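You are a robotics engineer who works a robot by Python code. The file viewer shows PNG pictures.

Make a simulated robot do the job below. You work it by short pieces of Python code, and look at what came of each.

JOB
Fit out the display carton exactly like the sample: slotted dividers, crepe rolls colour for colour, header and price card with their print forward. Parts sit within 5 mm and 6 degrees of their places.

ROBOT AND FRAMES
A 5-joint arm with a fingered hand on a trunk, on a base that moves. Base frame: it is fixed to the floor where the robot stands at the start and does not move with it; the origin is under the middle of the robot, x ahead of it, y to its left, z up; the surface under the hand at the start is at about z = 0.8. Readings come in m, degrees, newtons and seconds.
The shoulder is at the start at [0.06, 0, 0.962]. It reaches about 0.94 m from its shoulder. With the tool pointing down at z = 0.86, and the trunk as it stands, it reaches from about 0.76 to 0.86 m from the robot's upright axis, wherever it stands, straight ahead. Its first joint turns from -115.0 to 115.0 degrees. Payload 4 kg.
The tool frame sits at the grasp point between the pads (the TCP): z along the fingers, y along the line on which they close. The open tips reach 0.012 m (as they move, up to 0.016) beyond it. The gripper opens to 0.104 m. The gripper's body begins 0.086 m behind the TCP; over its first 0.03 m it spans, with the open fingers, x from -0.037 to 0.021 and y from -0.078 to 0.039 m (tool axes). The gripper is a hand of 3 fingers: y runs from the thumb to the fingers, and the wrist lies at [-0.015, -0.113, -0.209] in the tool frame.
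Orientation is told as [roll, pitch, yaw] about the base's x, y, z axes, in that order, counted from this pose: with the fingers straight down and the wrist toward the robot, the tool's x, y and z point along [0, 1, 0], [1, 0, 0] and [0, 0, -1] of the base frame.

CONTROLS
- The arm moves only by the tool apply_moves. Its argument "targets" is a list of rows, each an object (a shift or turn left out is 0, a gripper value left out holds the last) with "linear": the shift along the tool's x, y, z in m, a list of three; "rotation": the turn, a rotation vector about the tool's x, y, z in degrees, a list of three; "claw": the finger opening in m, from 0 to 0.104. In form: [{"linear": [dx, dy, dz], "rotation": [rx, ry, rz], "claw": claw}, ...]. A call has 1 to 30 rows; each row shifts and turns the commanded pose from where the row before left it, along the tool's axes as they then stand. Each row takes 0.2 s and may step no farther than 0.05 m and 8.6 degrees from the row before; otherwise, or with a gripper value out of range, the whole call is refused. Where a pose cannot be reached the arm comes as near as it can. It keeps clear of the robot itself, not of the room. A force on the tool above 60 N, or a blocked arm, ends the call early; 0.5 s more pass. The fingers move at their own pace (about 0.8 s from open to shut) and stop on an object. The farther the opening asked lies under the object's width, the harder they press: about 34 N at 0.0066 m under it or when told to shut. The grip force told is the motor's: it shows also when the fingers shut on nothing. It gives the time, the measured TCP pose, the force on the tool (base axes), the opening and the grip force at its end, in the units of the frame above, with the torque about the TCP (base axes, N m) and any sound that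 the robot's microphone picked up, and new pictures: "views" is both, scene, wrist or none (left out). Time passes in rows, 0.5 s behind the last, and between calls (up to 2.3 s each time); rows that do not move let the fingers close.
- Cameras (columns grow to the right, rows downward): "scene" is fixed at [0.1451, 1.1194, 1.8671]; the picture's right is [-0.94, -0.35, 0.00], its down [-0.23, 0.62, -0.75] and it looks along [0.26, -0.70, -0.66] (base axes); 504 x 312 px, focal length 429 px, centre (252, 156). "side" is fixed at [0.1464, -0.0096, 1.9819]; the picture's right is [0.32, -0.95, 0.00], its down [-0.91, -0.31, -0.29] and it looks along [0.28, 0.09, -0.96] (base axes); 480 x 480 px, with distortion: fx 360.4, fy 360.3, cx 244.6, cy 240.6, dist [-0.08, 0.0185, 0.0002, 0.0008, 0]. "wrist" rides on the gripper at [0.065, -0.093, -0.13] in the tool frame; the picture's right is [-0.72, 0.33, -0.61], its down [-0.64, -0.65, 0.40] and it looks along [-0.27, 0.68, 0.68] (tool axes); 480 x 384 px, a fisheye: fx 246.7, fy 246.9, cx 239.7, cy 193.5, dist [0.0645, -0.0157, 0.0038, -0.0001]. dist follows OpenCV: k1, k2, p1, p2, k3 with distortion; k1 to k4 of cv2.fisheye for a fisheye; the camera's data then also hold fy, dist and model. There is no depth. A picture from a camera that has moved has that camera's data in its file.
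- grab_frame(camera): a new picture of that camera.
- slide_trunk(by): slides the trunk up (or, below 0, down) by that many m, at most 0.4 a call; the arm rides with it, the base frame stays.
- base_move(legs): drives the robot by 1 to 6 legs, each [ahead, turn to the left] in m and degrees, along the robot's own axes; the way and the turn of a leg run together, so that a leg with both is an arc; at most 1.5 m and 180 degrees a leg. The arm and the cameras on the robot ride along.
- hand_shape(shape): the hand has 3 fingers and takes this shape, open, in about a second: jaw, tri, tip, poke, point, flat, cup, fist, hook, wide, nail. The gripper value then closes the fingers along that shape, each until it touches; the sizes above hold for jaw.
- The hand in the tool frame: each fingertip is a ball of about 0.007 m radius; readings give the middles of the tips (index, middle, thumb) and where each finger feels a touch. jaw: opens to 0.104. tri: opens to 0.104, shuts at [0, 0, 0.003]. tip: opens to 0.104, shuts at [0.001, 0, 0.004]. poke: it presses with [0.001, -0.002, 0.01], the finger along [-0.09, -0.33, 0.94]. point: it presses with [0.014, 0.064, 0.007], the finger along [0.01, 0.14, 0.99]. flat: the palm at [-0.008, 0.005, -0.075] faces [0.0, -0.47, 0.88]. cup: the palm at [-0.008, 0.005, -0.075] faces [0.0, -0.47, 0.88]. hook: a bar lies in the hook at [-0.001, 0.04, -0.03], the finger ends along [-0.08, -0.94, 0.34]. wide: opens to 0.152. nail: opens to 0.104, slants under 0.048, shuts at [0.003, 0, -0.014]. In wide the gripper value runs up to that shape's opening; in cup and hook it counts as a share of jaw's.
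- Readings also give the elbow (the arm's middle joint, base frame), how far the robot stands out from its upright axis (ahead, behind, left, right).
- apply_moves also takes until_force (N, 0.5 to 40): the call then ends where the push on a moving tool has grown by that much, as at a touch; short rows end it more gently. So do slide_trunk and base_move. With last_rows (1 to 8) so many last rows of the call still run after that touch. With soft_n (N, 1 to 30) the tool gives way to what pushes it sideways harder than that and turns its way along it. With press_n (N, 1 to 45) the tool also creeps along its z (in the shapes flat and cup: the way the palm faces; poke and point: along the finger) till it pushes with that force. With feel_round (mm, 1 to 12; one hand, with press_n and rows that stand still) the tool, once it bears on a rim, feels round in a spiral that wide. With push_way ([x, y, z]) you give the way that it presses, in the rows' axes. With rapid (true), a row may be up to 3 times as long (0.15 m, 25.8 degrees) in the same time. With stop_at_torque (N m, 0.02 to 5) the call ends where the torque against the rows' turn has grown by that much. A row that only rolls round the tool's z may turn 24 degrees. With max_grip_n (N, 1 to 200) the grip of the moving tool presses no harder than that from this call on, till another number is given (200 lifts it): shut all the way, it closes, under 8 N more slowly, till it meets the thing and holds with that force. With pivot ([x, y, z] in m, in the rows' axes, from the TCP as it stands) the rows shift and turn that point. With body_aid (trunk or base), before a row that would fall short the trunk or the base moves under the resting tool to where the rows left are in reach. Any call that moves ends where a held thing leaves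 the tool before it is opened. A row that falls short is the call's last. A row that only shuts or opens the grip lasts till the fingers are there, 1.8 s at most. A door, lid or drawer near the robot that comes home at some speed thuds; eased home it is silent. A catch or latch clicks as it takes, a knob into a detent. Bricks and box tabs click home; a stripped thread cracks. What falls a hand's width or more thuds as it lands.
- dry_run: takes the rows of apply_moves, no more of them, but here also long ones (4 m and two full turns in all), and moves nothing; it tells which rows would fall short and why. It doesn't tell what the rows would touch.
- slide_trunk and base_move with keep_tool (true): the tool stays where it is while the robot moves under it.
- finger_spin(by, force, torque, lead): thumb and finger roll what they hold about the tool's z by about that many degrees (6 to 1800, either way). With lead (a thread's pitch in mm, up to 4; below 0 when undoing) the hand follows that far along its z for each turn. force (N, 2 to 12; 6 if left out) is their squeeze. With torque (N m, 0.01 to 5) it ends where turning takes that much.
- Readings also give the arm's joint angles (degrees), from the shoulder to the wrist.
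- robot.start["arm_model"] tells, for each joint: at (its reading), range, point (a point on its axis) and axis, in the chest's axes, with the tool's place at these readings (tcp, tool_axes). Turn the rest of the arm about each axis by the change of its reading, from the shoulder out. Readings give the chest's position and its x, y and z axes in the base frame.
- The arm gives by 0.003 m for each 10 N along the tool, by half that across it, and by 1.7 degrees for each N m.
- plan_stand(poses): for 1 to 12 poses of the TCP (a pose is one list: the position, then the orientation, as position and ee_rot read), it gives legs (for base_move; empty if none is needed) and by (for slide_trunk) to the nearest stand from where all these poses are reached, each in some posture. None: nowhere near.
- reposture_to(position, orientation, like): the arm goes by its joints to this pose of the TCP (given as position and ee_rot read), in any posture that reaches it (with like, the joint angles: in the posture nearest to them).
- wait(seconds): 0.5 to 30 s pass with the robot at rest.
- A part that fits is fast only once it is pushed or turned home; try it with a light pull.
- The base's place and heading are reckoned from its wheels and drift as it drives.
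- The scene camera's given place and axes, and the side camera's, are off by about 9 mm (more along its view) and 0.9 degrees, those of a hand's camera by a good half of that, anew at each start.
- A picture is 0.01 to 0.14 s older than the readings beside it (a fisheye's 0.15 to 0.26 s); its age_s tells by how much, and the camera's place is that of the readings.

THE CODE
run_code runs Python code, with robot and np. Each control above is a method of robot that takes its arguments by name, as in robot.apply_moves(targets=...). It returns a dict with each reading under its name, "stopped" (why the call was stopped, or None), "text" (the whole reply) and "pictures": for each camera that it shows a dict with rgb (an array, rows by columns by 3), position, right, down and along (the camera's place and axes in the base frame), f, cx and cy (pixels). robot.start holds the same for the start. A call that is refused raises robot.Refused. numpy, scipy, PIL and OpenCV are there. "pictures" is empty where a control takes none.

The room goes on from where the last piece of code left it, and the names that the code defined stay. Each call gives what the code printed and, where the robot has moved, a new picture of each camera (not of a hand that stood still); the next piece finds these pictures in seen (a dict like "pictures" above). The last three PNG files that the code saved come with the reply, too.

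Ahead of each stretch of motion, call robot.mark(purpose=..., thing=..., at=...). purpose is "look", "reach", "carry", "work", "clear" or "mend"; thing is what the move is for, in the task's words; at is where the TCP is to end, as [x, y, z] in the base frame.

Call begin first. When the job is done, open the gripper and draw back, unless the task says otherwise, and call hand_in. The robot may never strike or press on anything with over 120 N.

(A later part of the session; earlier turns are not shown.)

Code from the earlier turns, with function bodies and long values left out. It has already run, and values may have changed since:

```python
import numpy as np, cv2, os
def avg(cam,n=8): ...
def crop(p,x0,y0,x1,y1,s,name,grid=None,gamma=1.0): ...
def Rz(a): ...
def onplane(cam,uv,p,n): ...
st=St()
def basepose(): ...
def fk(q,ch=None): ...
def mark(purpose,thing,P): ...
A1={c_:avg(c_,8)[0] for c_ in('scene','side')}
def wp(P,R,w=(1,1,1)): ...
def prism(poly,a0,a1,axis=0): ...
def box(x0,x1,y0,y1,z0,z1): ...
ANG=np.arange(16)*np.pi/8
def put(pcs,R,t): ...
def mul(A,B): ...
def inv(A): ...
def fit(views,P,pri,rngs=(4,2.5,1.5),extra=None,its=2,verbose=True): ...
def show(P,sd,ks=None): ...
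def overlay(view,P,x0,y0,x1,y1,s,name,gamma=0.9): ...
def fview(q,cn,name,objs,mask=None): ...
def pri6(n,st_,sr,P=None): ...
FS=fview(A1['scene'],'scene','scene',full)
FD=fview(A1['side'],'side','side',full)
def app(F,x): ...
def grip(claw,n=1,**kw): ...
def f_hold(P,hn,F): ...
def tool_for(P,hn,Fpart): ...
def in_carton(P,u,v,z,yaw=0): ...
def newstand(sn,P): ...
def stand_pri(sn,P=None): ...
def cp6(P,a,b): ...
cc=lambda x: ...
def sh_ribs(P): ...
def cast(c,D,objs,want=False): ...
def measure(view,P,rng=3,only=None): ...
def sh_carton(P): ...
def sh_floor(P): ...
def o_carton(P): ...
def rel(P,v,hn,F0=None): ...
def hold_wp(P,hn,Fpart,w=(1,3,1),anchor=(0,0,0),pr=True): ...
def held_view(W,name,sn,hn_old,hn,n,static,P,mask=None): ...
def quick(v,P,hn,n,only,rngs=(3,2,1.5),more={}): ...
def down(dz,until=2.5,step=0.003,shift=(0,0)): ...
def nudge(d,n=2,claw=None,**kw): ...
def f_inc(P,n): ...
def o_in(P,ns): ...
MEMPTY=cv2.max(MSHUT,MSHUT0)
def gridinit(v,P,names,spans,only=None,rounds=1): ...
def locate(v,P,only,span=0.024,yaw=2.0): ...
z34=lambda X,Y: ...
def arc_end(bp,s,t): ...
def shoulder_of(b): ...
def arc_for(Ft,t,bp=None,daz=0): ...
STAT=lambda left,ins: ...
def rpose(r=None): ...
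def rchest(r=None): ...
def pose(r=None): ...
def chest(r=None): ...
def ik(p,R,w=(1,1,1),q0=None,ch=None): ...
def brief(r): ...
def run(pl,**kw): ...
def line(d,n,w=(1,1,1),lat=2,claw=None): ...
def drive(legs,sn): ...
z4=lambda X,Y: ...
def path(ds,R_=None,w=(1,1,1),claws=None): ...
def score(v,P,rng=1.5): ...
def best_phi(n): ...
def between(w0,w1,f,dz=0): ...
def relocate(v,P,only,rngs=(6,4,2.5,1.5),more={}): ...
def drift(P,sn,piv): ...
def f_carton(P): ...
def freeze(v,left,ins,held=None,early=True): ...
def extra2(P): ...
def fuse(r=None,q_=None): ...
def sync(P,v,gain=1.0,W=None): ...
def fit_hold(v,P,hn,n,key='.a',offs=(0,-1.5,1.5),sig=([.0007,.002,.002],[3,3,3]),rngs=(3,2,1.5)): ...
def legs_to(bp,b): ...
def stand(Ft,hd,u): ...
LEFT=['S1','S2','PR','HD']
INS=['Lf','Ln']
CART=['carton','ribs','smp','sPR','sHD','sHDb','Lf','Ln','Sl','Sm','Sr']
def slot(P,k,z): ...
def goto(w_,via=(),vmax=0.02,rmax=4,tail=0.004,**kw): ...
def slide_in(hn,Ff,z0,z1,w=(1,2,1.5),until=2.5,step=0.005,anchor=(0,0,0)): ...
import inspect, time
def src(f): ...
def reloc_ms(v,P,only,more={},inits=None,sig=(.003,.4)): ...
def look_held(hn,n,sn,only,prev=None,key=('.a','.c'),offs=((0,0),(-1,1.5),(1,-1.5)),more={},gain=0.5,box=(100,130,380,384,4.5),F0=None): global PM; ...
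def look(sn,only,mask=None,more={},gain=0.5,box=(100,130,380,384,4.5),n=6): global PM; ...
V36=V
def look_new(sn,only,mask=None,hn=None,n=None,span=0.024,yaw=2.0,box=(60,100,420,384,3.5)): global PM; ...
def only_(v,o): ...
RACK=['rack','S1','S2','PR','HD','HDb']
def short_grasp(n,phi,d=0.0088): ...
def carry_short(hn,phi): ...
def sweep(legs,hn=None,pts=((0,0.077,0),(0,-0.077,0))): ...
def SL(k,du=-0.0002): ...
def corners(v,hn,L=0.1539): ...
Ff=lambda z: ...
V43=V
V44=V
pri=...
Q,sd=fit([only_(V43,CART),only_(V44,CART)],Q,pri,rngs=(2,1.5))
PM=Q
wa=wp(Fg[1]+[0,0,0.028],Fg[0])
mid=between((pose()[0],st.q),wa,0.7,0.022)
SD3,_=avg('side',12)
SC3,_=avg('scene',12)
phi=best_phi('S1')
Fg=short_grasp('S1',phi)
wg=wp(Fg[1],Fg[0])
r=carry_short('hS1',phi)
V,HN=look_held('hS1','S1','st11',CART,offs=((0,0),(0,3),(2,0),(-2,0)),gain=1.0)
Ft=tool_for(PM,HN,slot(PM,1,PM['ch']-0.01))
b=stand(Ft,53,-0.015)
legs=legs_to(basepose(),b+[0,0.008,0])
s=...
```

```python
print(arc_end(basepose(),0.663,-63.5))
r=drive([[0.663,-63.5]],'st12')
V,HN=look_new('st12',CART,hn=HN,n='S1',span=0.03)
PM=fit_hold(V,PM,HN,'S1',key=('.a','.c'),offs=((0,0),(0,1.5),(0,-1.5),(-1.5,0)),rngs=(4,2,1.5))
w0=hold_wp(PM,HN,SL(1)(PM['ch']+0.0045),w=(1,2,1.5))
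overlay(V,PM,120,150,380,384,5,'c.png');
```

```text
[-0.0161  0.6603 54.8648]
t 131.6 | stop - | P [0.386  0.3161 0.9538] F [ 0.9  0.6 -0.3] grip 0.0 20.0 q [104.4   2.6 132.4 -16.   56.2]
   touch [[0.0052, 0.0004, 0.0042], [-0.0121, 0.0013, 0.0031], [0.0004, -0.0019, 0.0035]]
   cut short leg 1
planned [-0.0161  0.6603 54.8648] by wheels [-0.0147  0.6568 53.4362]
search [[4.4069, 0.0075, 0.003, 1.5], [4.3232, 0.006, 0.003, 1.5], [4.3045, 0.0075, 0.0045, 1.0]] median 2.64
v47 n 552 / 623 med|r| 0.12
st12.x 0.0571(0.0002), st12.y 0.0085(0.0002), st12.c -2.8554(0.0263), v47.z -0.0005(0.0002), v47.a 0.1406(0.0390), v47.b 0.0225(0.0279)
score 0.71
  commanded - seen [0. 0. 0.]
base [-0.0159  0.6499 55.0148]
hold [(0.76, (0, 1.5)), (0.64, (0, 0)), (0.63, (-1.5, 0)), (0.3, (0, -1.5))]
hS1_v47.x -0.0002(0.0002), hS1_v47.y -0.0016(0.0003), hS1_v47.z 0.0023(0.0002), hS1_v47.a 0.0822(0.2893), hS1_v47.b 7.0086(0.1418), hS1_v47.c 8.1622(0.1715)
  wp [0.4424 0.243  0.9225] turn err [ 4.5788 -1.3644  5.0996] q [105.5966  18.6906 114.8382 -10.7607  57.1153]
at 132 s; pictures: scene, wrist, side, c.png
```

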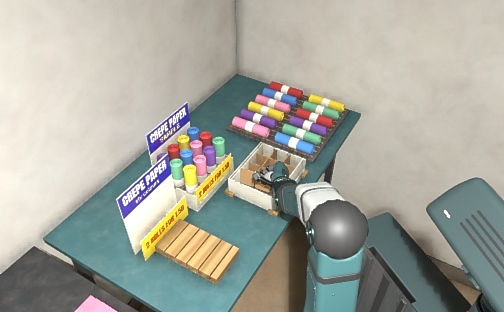

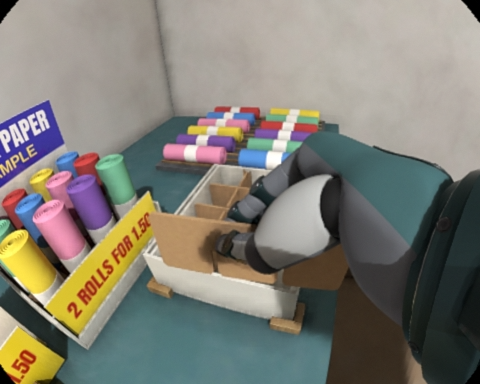

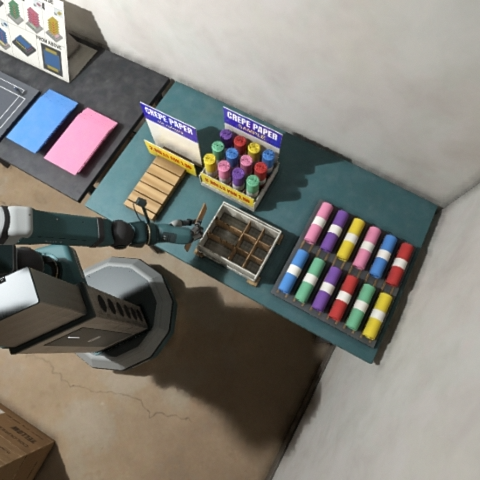

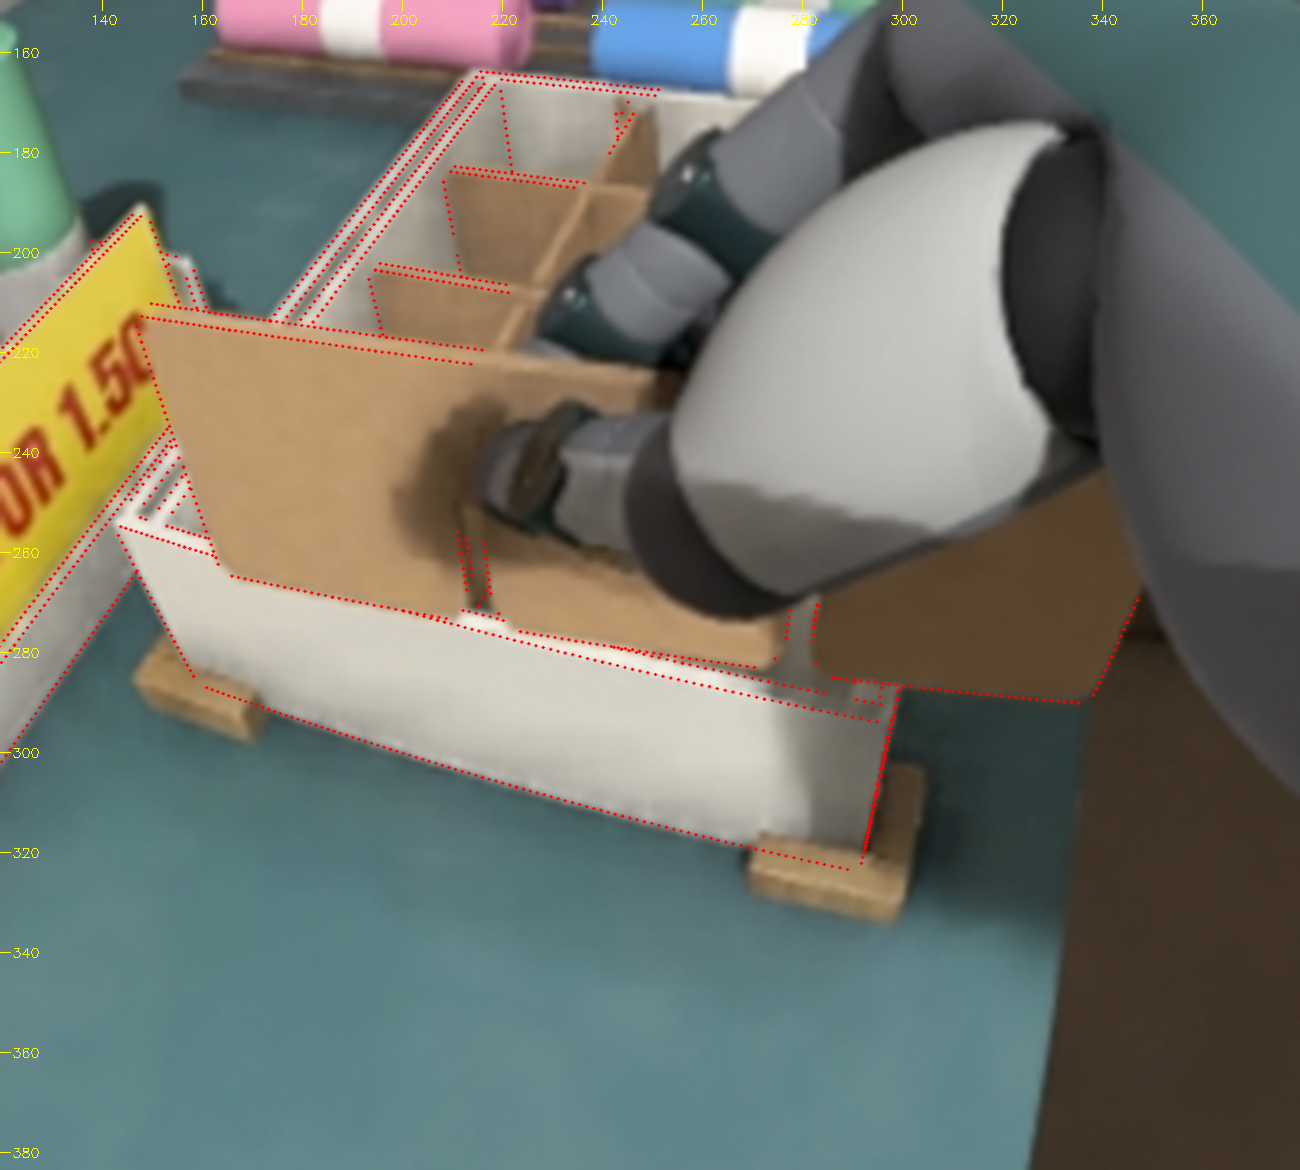

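```python
w0=hold_wp(PM,HN,SL(1)(PM['ch']+0.005),w=(1,4,1.3))
mid=between((pose()[0],st.q),w0,0.85,0.016)
r=goto(w0,via=[mid],vmax=0.02,rmax=4,tail=0.006)
OFS=((0,0),(0,1.5),(0,-1.5),(-1.5,0),(1.5,0))
V,HN=look_held(HN,'S1','st12',CART,F0=slot(PM,1,0),box=(120,150,380,384,5),key=('.b','.c'),offs=((0,0),(-2,-2),(-4,-4),(1.5,1.5),(0,-1.5))); corners(V,HN)
```

```text
wp [0.4433 0.2438 0.9228] turn err [ 3.9269 -0.3064  5.9755] q [105.4678  18.6459 114.6116 -10.405   55.6719] 
t 133.8 | stop - | P [0.4417 0.2413 0.9239] F [ 0.4 -0.9 -0.2] grip 0.0 20.0 q [105.5  18.7 114.4 -10.3  55.5]
   touch [[0.0057, 0.0004, 0.0034], [-0.0122, 0.0009, 0.0031], [-0.001, -0.0023, 0.0033]]
   err mm [-1.6 -2.5  1. ] deg [-0.04  0.19 -0.15] rows 9
reloc [0.81]
v48.x 0.0004(0.0001), v48.y -0.0005(0.0000), v48.z 0.0015(0.0001), v48.a 0.1667(0.0261), v48.b 0.1314(0.0282), v48.c -0.0733(0.0150)
hand vs plan [ 0.2 -2.1 -0.2] [0.02 0.06 0.03]
hold [(0.76, (-2, -2)), (0.76, (0, -1.5)), (0.76, (1.5, 1.5)), (0.74, (0, 0)), (0.61, (-4, -4))]
hS1_v48.x 0.0001(0.0001), hS1_v48.y -0.0014(0.0002), hS1_v48.z 0.0020(0.0002), hS1_v48.a 0.6157(0.2845), hS1_v48.b 6.5809(0.1263), hS1_v48.c 8.8176(0.1692)
  commanded - seen [ 0.3  0.8 -0.2]
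REL [ 2.84  0.77 74.03] [0.78 3.51 6.67]
  corner [-75.81  39.8   72.71]
  corner [76.98 58.09 75.35]
at 134 s; pictures: scene, wrist, side, c.png
```

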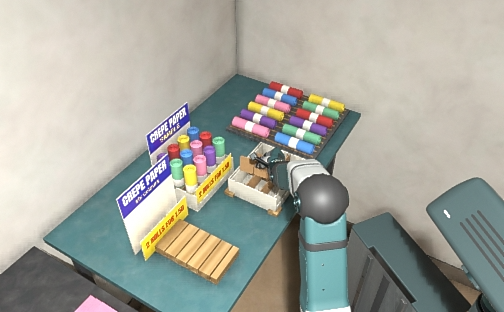

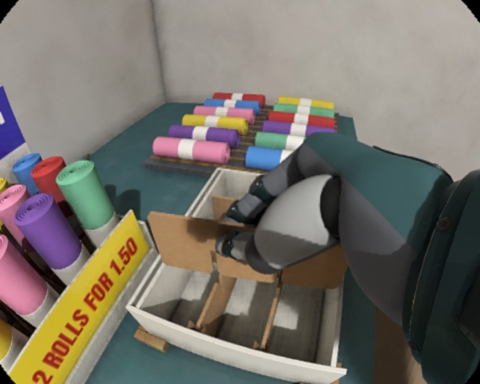

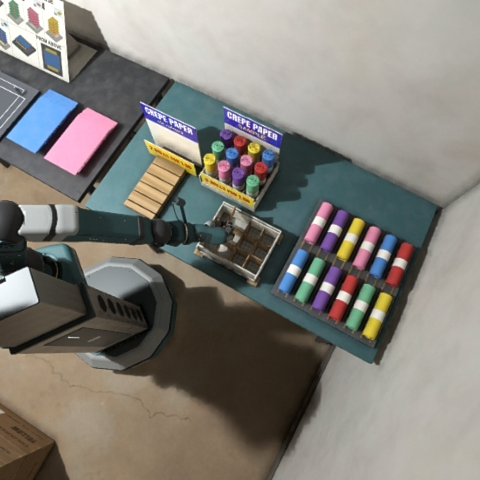

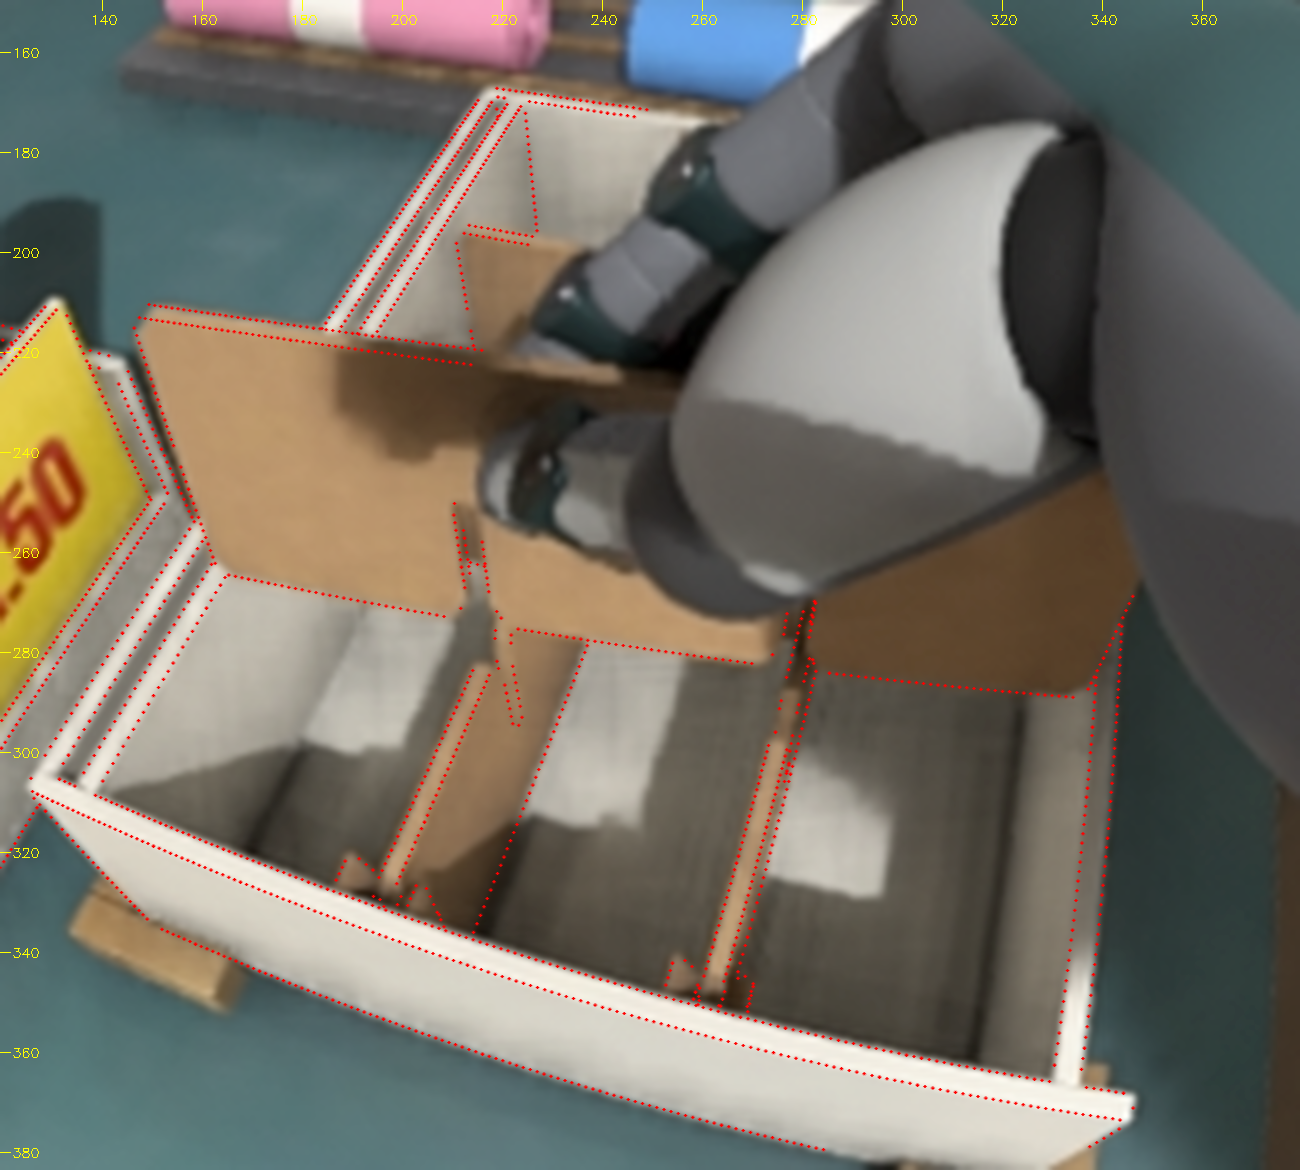

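```python
AN=(0,0,0.0316)
r=slide_in(HN,SL(1,-0.0002),0.0742,0.040,w=(0.8,2.5,1.6),anchor=AN)
V,HN=look_held(HN,'S1','st12',CART,F0=slot(PM,1,0),box=(120,150,380,384,5),key=('.b','.c'),offs=((0,0),(-2,-2),(-4,-4),(1.5,1.5),(0,-1.5))); corners(V,HN)
def atV(v,hn,k):
    F=f_hold(PM,hn,v['tool'](PM))
    for n,y in(('Ln',-1),('Lf',1)): print(n,np.round((app(inv(f_inc(PM,n)),app(F,[0,y*PM['pit']/2,0.0316]))-[0,k*PM['pit'],PM['dh']])*1e3,1))
atV(V,HN,1)
```

```text
  wp [0.443  0.2445 0.9228] turn err [ 8.3665 -0.97    4.6583] q [105.512   18.3851 112.7634  -4.4749  59.1449] 
  correction mm [-0.8  2.   0.3]
t 136.3 | stop - | P [0.4426 0.2462 0.8882] F [-0.2 -0.7  0.6] grip 0.0 19.9 q [105.4  21.8 114.3  -9.7  59. ]
   touch [[0.0061, 0.0001, 0.003], [-0.0122, 0.0009, 0.0026], [-0.0005, -0.0023, 0.0025]]
   err mm [-0.4  1.7 -0.4] deg [-0.32 -0.02 -0.09] rows 10
reloc [0.78]
v49.x 0.0013(0.0001), v49.y 0.0016(0.0000), v49.z 0.0011(0.0000), v49.a 0.0649(0.0198), v49.b 0.0107(0.0343), v49.c -0.0282(0.0141)
hand vs plan [-0.2 -0.4  0.5] [-0.29 -0.03 -0.03]
hold [(0.64, (-2, -2)), (0.64, (0, -1.5)), (0.63, (0, 0)), (0.62, (1.5, 1.5)), (0.3, (-4, -4))]
hS1_v49.x -0.0002(0.0002), hS1_v49.y -0.0021(0.0003), hS1_v49.z 0.0024(0.0002), hS1_v49.a 1.2338(0.3290), hS1_v49.b 6.3058(0.1319), hS1_v49.c 9.0811(0.1943)
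  commanded - seen [-0.1 -0.4 -0.2]
REL [-4.07  0.13 41.13] [1.66 7.77 4.89]
  corner [-76.7   49.22  38.46]
  corner [76.54 62.48 43.79]
Ln [-0.4 -2.5  5.9]
Lf [-0.4  2.   7.8]
at 136 s; pictures: scene, wrist, side, c.png
```

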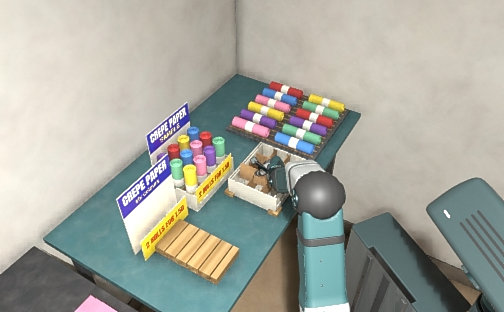

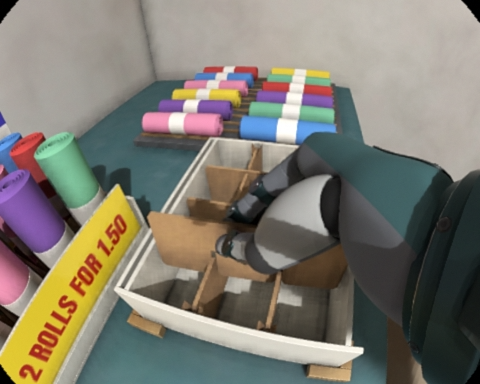

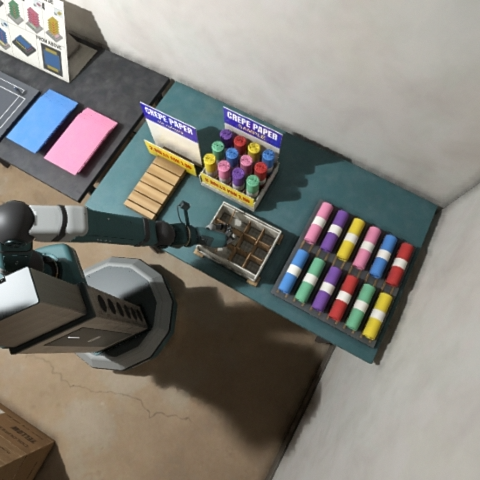

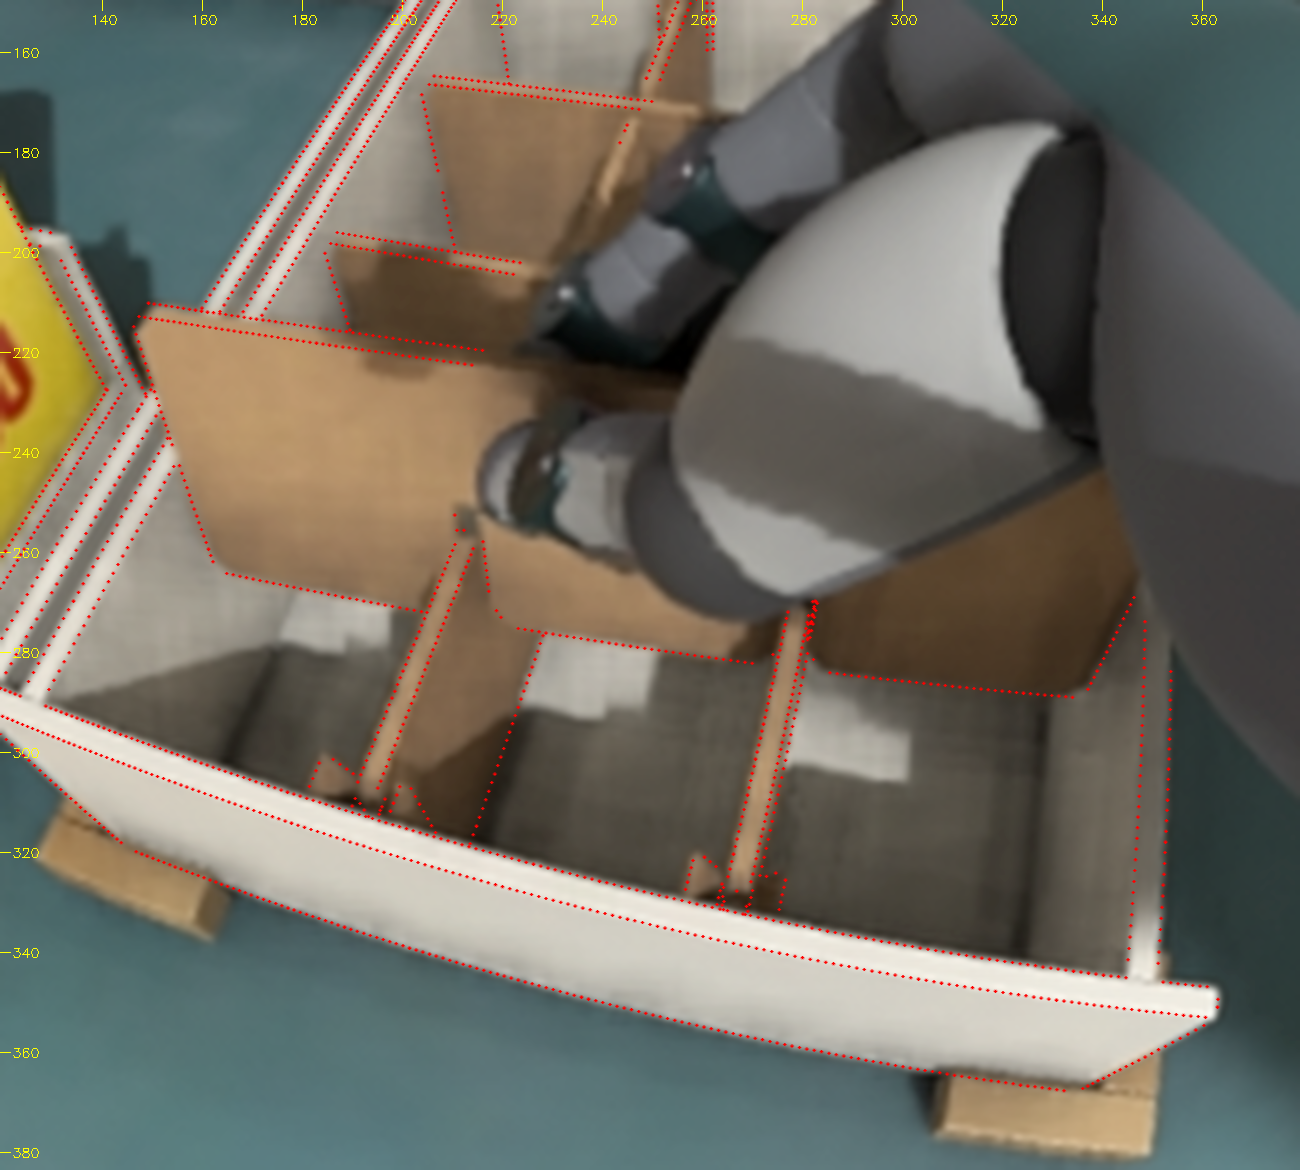

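```python
print(PM['chw'],PM['chd'])
def blend_in(hn,Ff,zs,fs,dbc,w0,w1,anchor,until=2.5,**kw):
    poses=[];J=[]
    for z,f in zip(zs,fs):
        Q=dict(PM); Q[hn+'.b']+=f*dbc[0]; Q[hn+'.c']+=f*dbc[1]
        p,q=hold_wp(Q,hn,Ff(z),w=np.array(w0)*(1-f)+np.array(w1)*f,anchor=anchor,pr=(z==zs[-1])); poses.append((p,fk(q)[1])); J.append(q)
    print(np.round((np.array([p for p,R in poses])-pose()[0])*1e3,1).T)
    return run((poses,[0.0]*len(poses),J),until_force=until,**kw)
zs=[0.038,0.035,0.0325,0.030,0.0275,0.025,0.022,0.018,0.014,0.011,0.0095]
fs=[0,0,0.1,0.35,0.6,0.8,0.9,1,1,1,1]
r=blend_in(HN,SL(1,-0.0002),zs,fs,(-5.0,-4.8),(0.8,2.5,1.6),(1,3,1.5),AN,max_grip_n=8)
V,HN=look_held(HN,'S1','st12',CART,F0=slot(PM,1,0),box=(120,150,380,384,5),key=('.b','.c'),offs=((0,0),(-2,-2),(-4,-4),(-5.5,-5.5),(-7,-7))); corners(V,HN); atV(V,HN,1)
```

```text
0.0026029694731806237 0.006764542394627283
  wp [0.4438 0.2462 0.8576] turn err [ 1.5748 -0.2108  1.5021] q [105.2422  25.3918 115.3185 -14.416   56.971 ] 
[[  0.9   0.9   1.    1.    1.1   1.1   1.1   1.1   1.1   1.1   1.1]
 [  0.3   0.3   0.6   1.3   1.8   2.1   2.3   2.4   2.4   2.4   2.4]
 [ -2.8  -5.8  -8.3 -10.7 -13.2 -15.7 -18.7 -22.7 -26.7 -29.7 -31.2]]
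t 138.7 | stop stopped in row 10: the force on the tool changed by as much  | P [0.4434 0.2441 0.8686] F [-0.2 -0.2 -0.3] grip 0.0 7.9 q [105.3  24.2 114.9 -12.6  57.4]
   touch [[0.0071, -0.0008, 0.0042], [-0.0102, 0.0, 0.0043], [0.0011, -0.004, 0.0033]]
   err mm [-0.4 -2.1 11. ] deg [ 0.56 -0.1  -0.39] rows 11
reloc [0.63, 0.62, 0.62, 0.63, 0.63, 0.62, 0.63]
v50.x -0.0007(0.0000), v50.y 0.0001(0.0000), v50.z 0.0015(0.0001), v50.a 0.0134(0.0199), v50.b 0.3598(0.0325), v50.c -0.1845(0.0140)
hand vs plan [-1.   0.6 -1.2] [ 0.05 -0.3   0.12]
hold [(0.55, (-4, -4)), (0.53, (-5.5, -5.5)), (0.53, (-2, -2)), (0.34, (0, 0)), (0.13, (-7, -7))]
hS1_v50.x -0.0022(0.0002), hS1_v50.y -0.0018(0.0004), hS1_v50.z 0.0024(0.0002), hS1_v50.a 1.7005(0.3621), hS1_v50.b 1.0298(0.1230), hS1_v50.c 5.4967(0.2426)
  commanded - seen [ 0.1 -0.1  0.4]
REL [-2.29 -0.16 18.8 ] [1.15 1.71 2.48]
  corner [-77.22  50.52  17.21]
  corner [76.49 57.62 20.4 ]
Ln [ -0.7   0.2 -15.7]
Lf [ -0.6   2.5 -14.6]
at 139 s; pictures: scene, wrist, side, c.png
```

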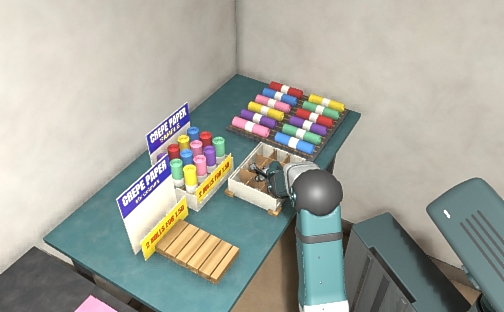

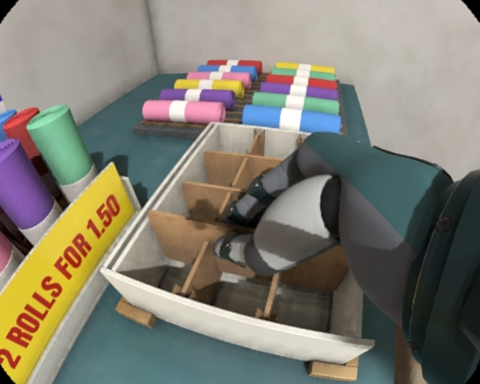

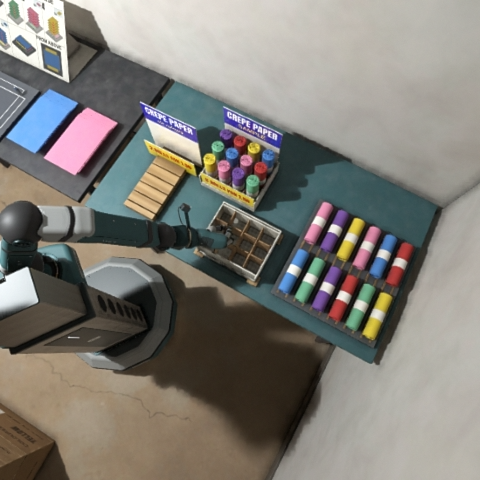

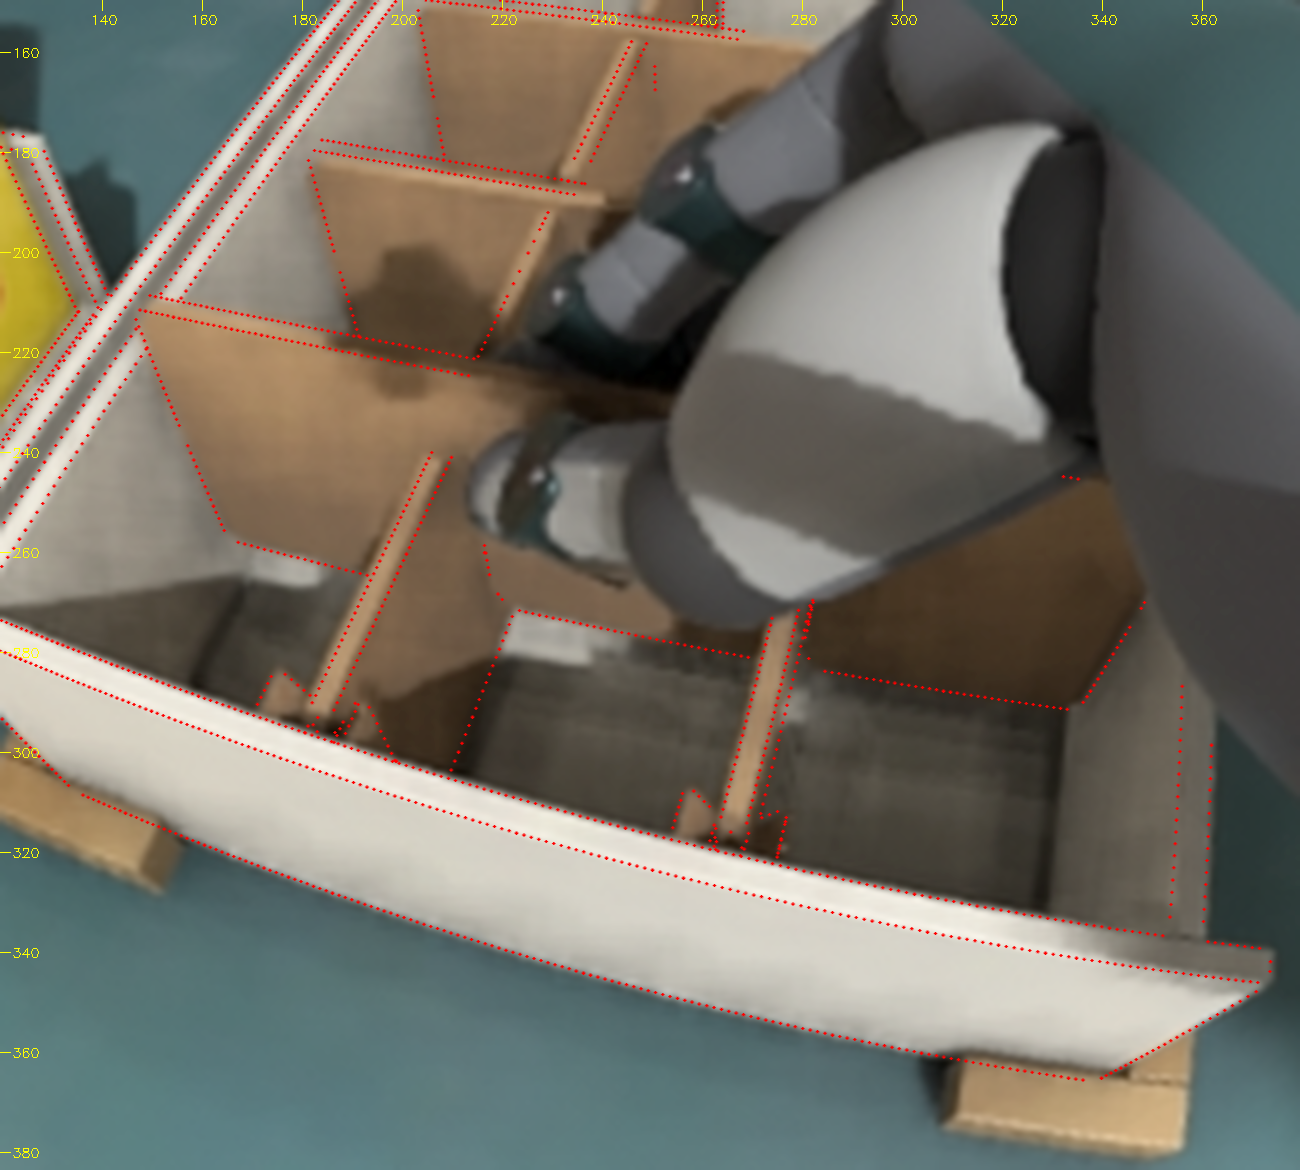

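```python
mark('clear','short slotted divider',pose()[0]+[0,0,0.07])
r=grip(0.011)
INS.append('Sl')
def DIV(P=None,z=.0003):
    o={}
    for n in INS:
        if n[0]=='S': o.update(pri6('in'+n,[.002,.001,z],[.1 if z<.001 else 1,2,1.5],P))
        if n[0]=='L': o.update(pri6('in'+n,[.001,.002,z],[.1 if z<.001 else .5,2,.5],P))
    return o
V=look('st12',CART,mask=MEMPTY,more={**DIV(),**pri6('inSl',[.002,.001,.008],[1,2,2])},box=(120,150,380,384,5))
```

```text
t 139.8 | stop - | P [0.4427 0.2476 0.8666] F [ 0.3  0.2 -0.3] grip 0.0108 0.1 q [105.3  24.1 115.1 -12.7  57.4]
   mean force [-0.16, 0.11, -0.01]
   tips [[0.0085, 0.0117, 0.0039], [-0.0114, 0.0124, 0.0041], [-0.0004, -0.0134, 0.003]]
reloc [0.75]
v51.x -0.0008(0.0000), v51.y 0.0012(0.0000), v51.z 0.0011(0.0001), v51.a 0.0179(0.0216), v51.b 0.2199(0.0362), v51.c -0.1354(0.0148), inLf.x -0.0032(0.0002), inLf.y -0.0010(0.0003), inLf.z -0.0001(0.0003), inLf.a 0.0118(0.0992), inLf.b 3.3801(0.2201), inLf.c -0.0027(0.0682), inLn.x 0.0001(0.0004), inLn.y -0.0003(0.0003), inLn.z 0.0000(0.0003), inLn.a 0.0039(0.0996), inLn.b -0.1842(0.2283), inLn.c -0.1184(0.3520), inSr.x -0.0006(0.0013), inSr.y 0.0005(0.0004), inSr.z 0.0000(0.0003), inSr.a -0.0045(0.0994), inSr.b -0.0755(1.1609), inSr.c 1.3025(0.3851), inSm.x 0.0015(0.0006), inSm.y 0.0012(0.0003), inSm.z 0.0001(0.0003), inSm.a -0.0057(0.0992), inSm.b -2.0366(0.3292), inSm.c 1.2516(0.3854), inSl.x -0.0024(0.0003), inSl.y 0.0006(0.0002), inSl.z 0.0014(0.0007), inSl.a -1.5472(0.4847), inSl.b 0.9473(0.3025), inSl.c 0.3194(0.3294)
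hand vs plan [-0.1  0.9 -0.7] [ 0.08  0.15 -0.04]
  commanded - seen [ 0.2 -0.6  0.3]
at 140 s; pictures: scene, wrist, side, c.png
```

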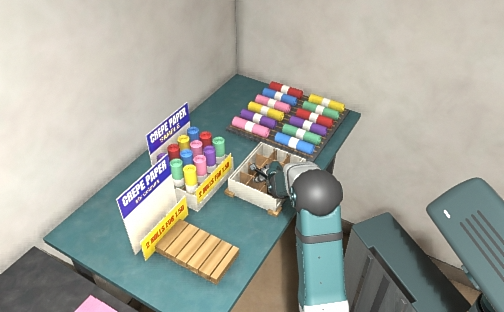

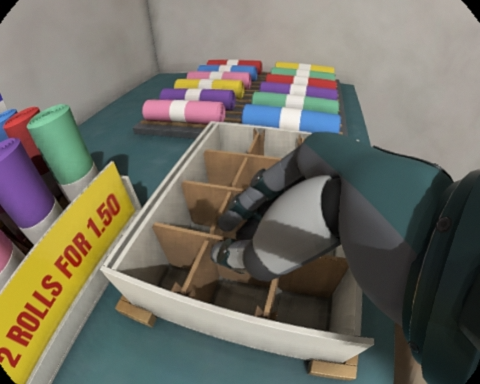

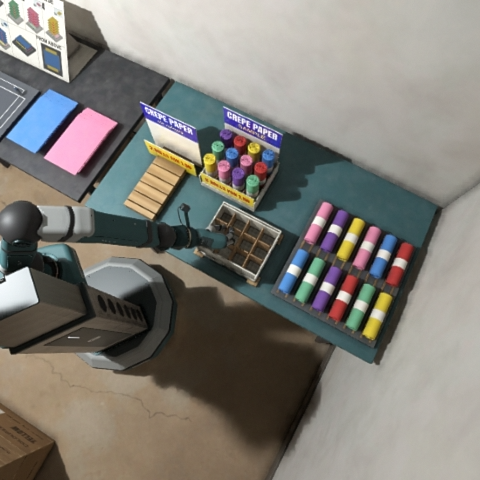

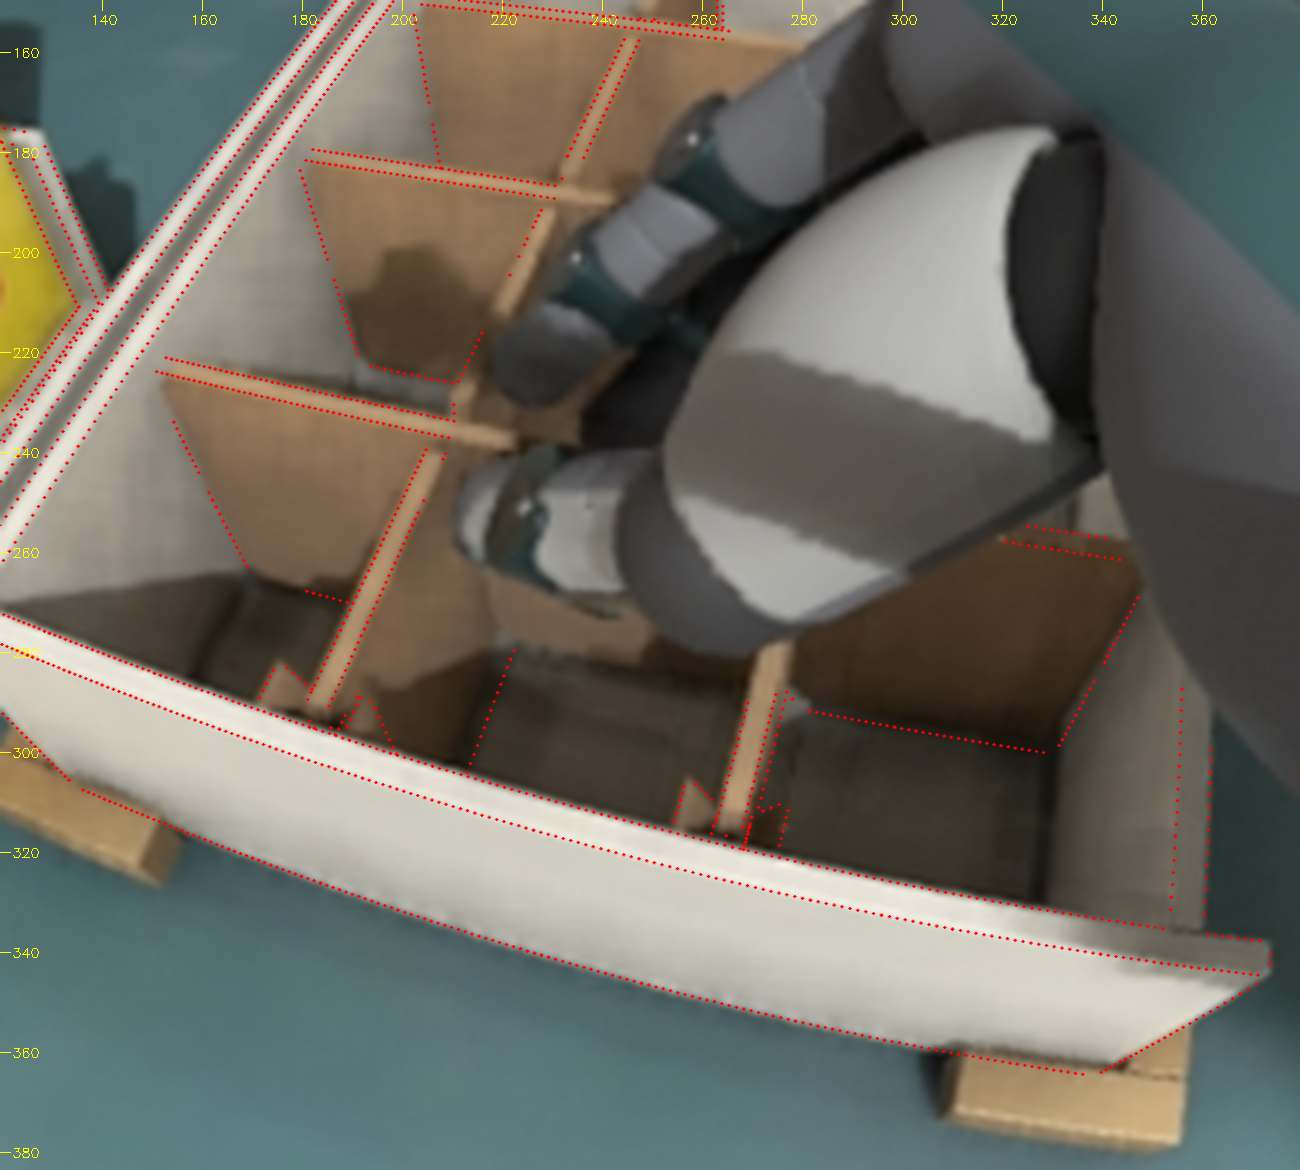

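```python
V51=V
print(len(ANG),PM['rr'],PM['rl'],FS.keys(),FD.keys(),A1.keys())
print({k:round(v,4) for k,v in PM.items() if '.' not in k})
crop(SD3,260,180,440,370,6,'a.png',10); crop(SC3,215,65,365,165,7,'b.png',10);
```

```text
16 0.02 0.155 dict_keys(['name', 'img', 'cam', 'objs', 'mask', 'sig', 'W', 'step', 'w', 'm']) dict_keys(['name', 'img', 'cam', 'objs', 'mask', 'sig', 'W', 'step', 'w', 'm']) dict_keys(['scene', 'side'])
{'zt': 0.7975, 'll': 0.2063, 'sl': 0.1539, 'dh': 0.062, 'dt': 0.0031, 'pit': 0.0535, 'ws': 0.0042, 'sdep': 0.0316, 'chw': 0.0026, 'chd': 0.0068, 'ct': 0.0033, 'hw': 0.2066, 'ph': 0.0883, 'hh': 0.2411, 'hb': 0.0792, 'iu': 0.1573, 'iv': 0.2107, 'wt': 0.0041, 'ch': 0.0696, 'gap': 0.0046, 'gapf': 0.0044, 'lip': 0.0247, 'fl': 0.0035, 'pz': 0.003, 'rg': 0.0042, 'rw': 0.004, 'rh': 0.0698, 'rc': 0.0081, 'rd': 0.0071, 'kg': 0.005, 'rp': 0.0405, 'kl': 0.1205, 'kh': 0.0288, 'k0': 0.0191, 'hu0': 0.2437, 'r0': 0.3816, 'rv': 0.5587, 'ryaw': 0.1522, 'cu': 0.4329, 'cv': 0.1957, 'cyaw': 0.1898, 'su': 0.6563, 'sv': 0.3184, 'syaw': -0.0155, 'rr': 0.02, 'rl': 0.155, 'wf': 0.0002, 'wcx': 0.3255, 'wcy': 0.6254, 'rz': 0.005}
at 140 s; pictures: a.png, b.png
```

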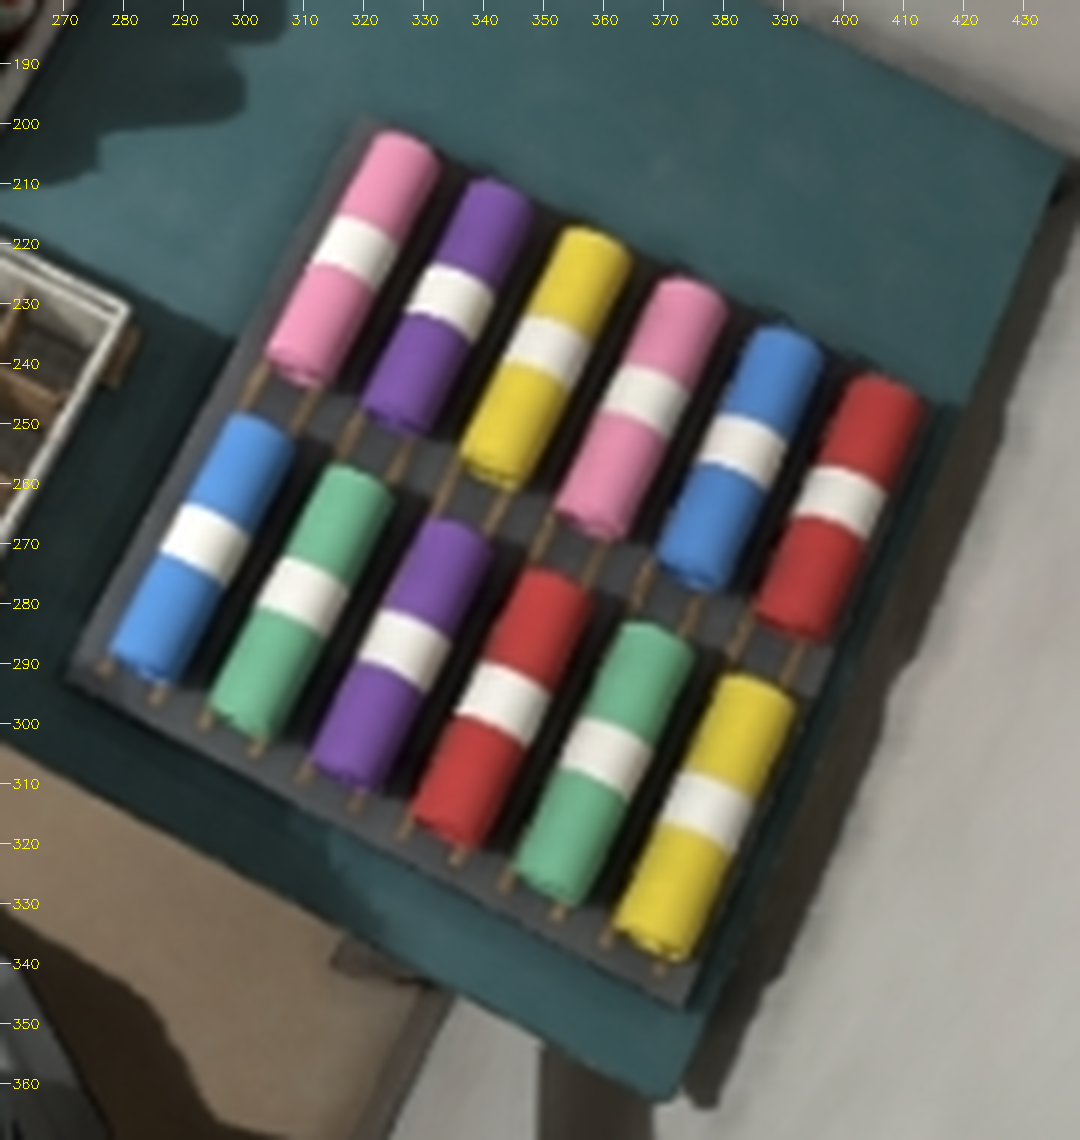

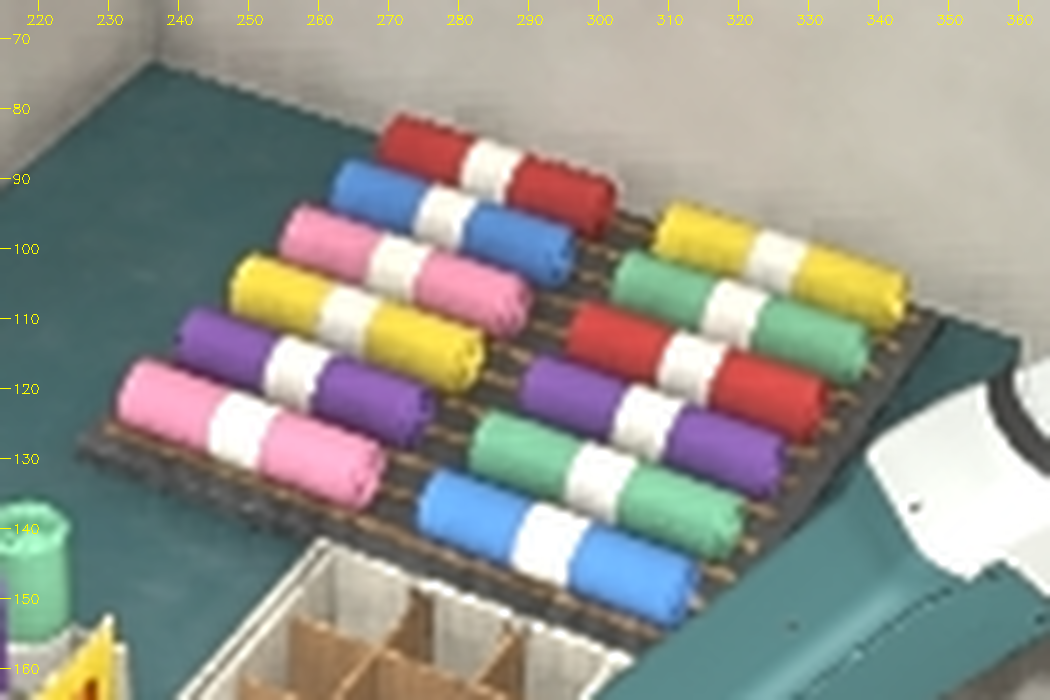

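```python
A24=np.arange(24)*2*np.pi/24; CIR=np.c_[np.cos(A24),np.sin(A24)]/np.sqrt(np.cos(np.pi/24))
def o_roll(P,n,F,e=True):
    return [(n,put([prism(CIR*P['rr'],0,P['rl'],2)],*F),e),(n+'b',put([prism(CIR*(P['rr']+0.0004),P['rl']/2-P['bw']/2,P['rl']/2+P['bw']/2,2)],*F),e)]
RLIE=np.array([[0,0,-1],[0,1,0],[1,0,0]],float)   # roll z (toward its top) = -u, roll x = up
def f_tray(P): return Rz(P['tyaw']),np.array([P['tu'],P['tv'],P['zt']])
def f_lie(P,n):
    i,j=int(n[1]),int(n[2])
    return mul(f_tray(P),(RLIE,np.array([(i-0.5)*P['tdu']+P['rl']/2+P.get(n+'.u',0),-(j-2.5)*P['tp']+P.get(n+'.v',0),P['tz']])))
def o_tray(P,left):
    o=[('tray',put([box(-P['tlu']/2,P['tlu']/2,-P['tlv']/2,P['tlv']/2,0,P['th'])],*f_tray(P)),True)]
    for n in left: o+=o_roll(P,n,f_lie(P,n))
    return o
ROLLS=['R%d%d'%(i,j) for i in(0,1) for j in range(6)]
COL=dict(zip(ROLLS,'blue green purple red green yellow pink purple yellow pink blue red'.split()))
cs=FD['cam'](PM); z=PM['zt']+0.03
for n,uv in dict(R00=(293.7,269.8),R05=(377.5,315),R10=(318.5,221.5),R15=(399.5,263)).items(): print(n,onplane(cs,np.array(uv),np.array([0,0,z+0.015]),np.array([0,0,1.])))
for uv in[(270,292),(374,346),(320,199)]: print(onplane(cs,np.array(uv,float),np.array([0,0,0.81]),np.array([0,0,1.])))
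```

```text
R00 [[ 0.4353 -0.0071  0.8425]]
R05 [[ 0.4337 -0.3072  0.8425]]
R10 [[ 0.6253 -0.0058  0.8425]]
R15 [[ 0.6262 -0.3055  0.8425]]
[[0.3396 0.0267 0.81  ]]
[[ 0.3466 -0.3458  0.81  ]]
[[0.7189 0.0254 0.81  ]]
at 140 s; pictures: none, as the robot has not moved
```

```python
PM.update(tu=0.530,tv=-0.157,tyaw=0.0,tdu=0.19,tp=0.06,tz=0.032,tlu=0.38,tlv=0.37,th=0.012,bw=0.034,rl=0.15,rr=0.02)
RN=ROLLS+[n+'b' for n in ROLLS]
def with_tray(v,left=ROLLS,only=None,step=None):
    vv=dict(v); f0=v['objs']; vv['objs']=lambda P:[(a,b,False) for a,b,c in f0(P) if not a.startswith('sr')]+o_tray(P,left); vv['only']=only or RN+['tray']
    if step: vv['step']=step
    return vv
TD=fview(SD3,'side','TD',lambda P:o_tray(P,ROLLS)); TS=fview(A1['scene'],'scene','TS',lambda P:o_tray(P,ROLLS)); TD['step']=4
vs=[TD,TS,with_tray(V36),with_tray(V43),with_tray(V51)]
pri=dict(tu=(.53,.01),tv=(-.157,.01),tyaw=(0,1),tdu=(.19,.01),tp=(.06,.002),tz=(.032,.005),tlu=(.38,.01),tlv=(.37,.01),th=(.012,.004),bw=(.034,.004),rl=(.15,.005),rr=(.02,.002))
t0=time.time(); Q,sd=fit(vs[:2],PM,pri,rngs=(2.5,1.5)); show(Q,sd); print(time.time()-t0)
Q,sd=fit(vs,Q,pri,rngs=(2.5,1.5)); show(Q,sd); print(time.time()-t0)
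overlay(vs[0],Q,260,180,440,370,6,'a.png'); overlay(vs[4],Q,120,50,360,150,6,'b.png');
```

```text
TD n 460 / 464 med|r| 0.18
TS n 411 / 444 med|r| 0.25
tu 0.5298(0.0003), tv -0.1594(0.0001), tyaw 0.0408(0.0337), tdu 0.1899(0.0100), tp 0.0602(0.0000), tz 0.0340(0.0002), tlu 0.3831(0.0005), tlv 0.3669(0.0004), th 0.0102(0.0004), bw 0.0340(0.0040), rl 0.1500(0.0050), rr 0.0192(0.0001)
2.3418400287628174
TD n 455 / 458 med|r| 0.16
TS n 416 / 442 med|r| 0.29
v36 n 272 / 291 med|r| 0.41
v43 n 221 / 251 med|r| 0.19
v51 n 339 / 380 med|r| 0.22
tu 0.5300(0.0002), tv -0.1597(0.0001), tyaw -0.0856(0.0277), tdu 0.1873(0.0100), tp 0.0602(0.0000), tz 0.0343(0.0001), tlu 0.3835(0.0005), tlv 0.3699(0.0003), th 0.0116(0.0002), bw 0.0340(0.0040), rl 0.1500(0.0050), rr 0.0192(0.0001)
8.697448968887329
at 140 s; pictures: a.png, b.png
```

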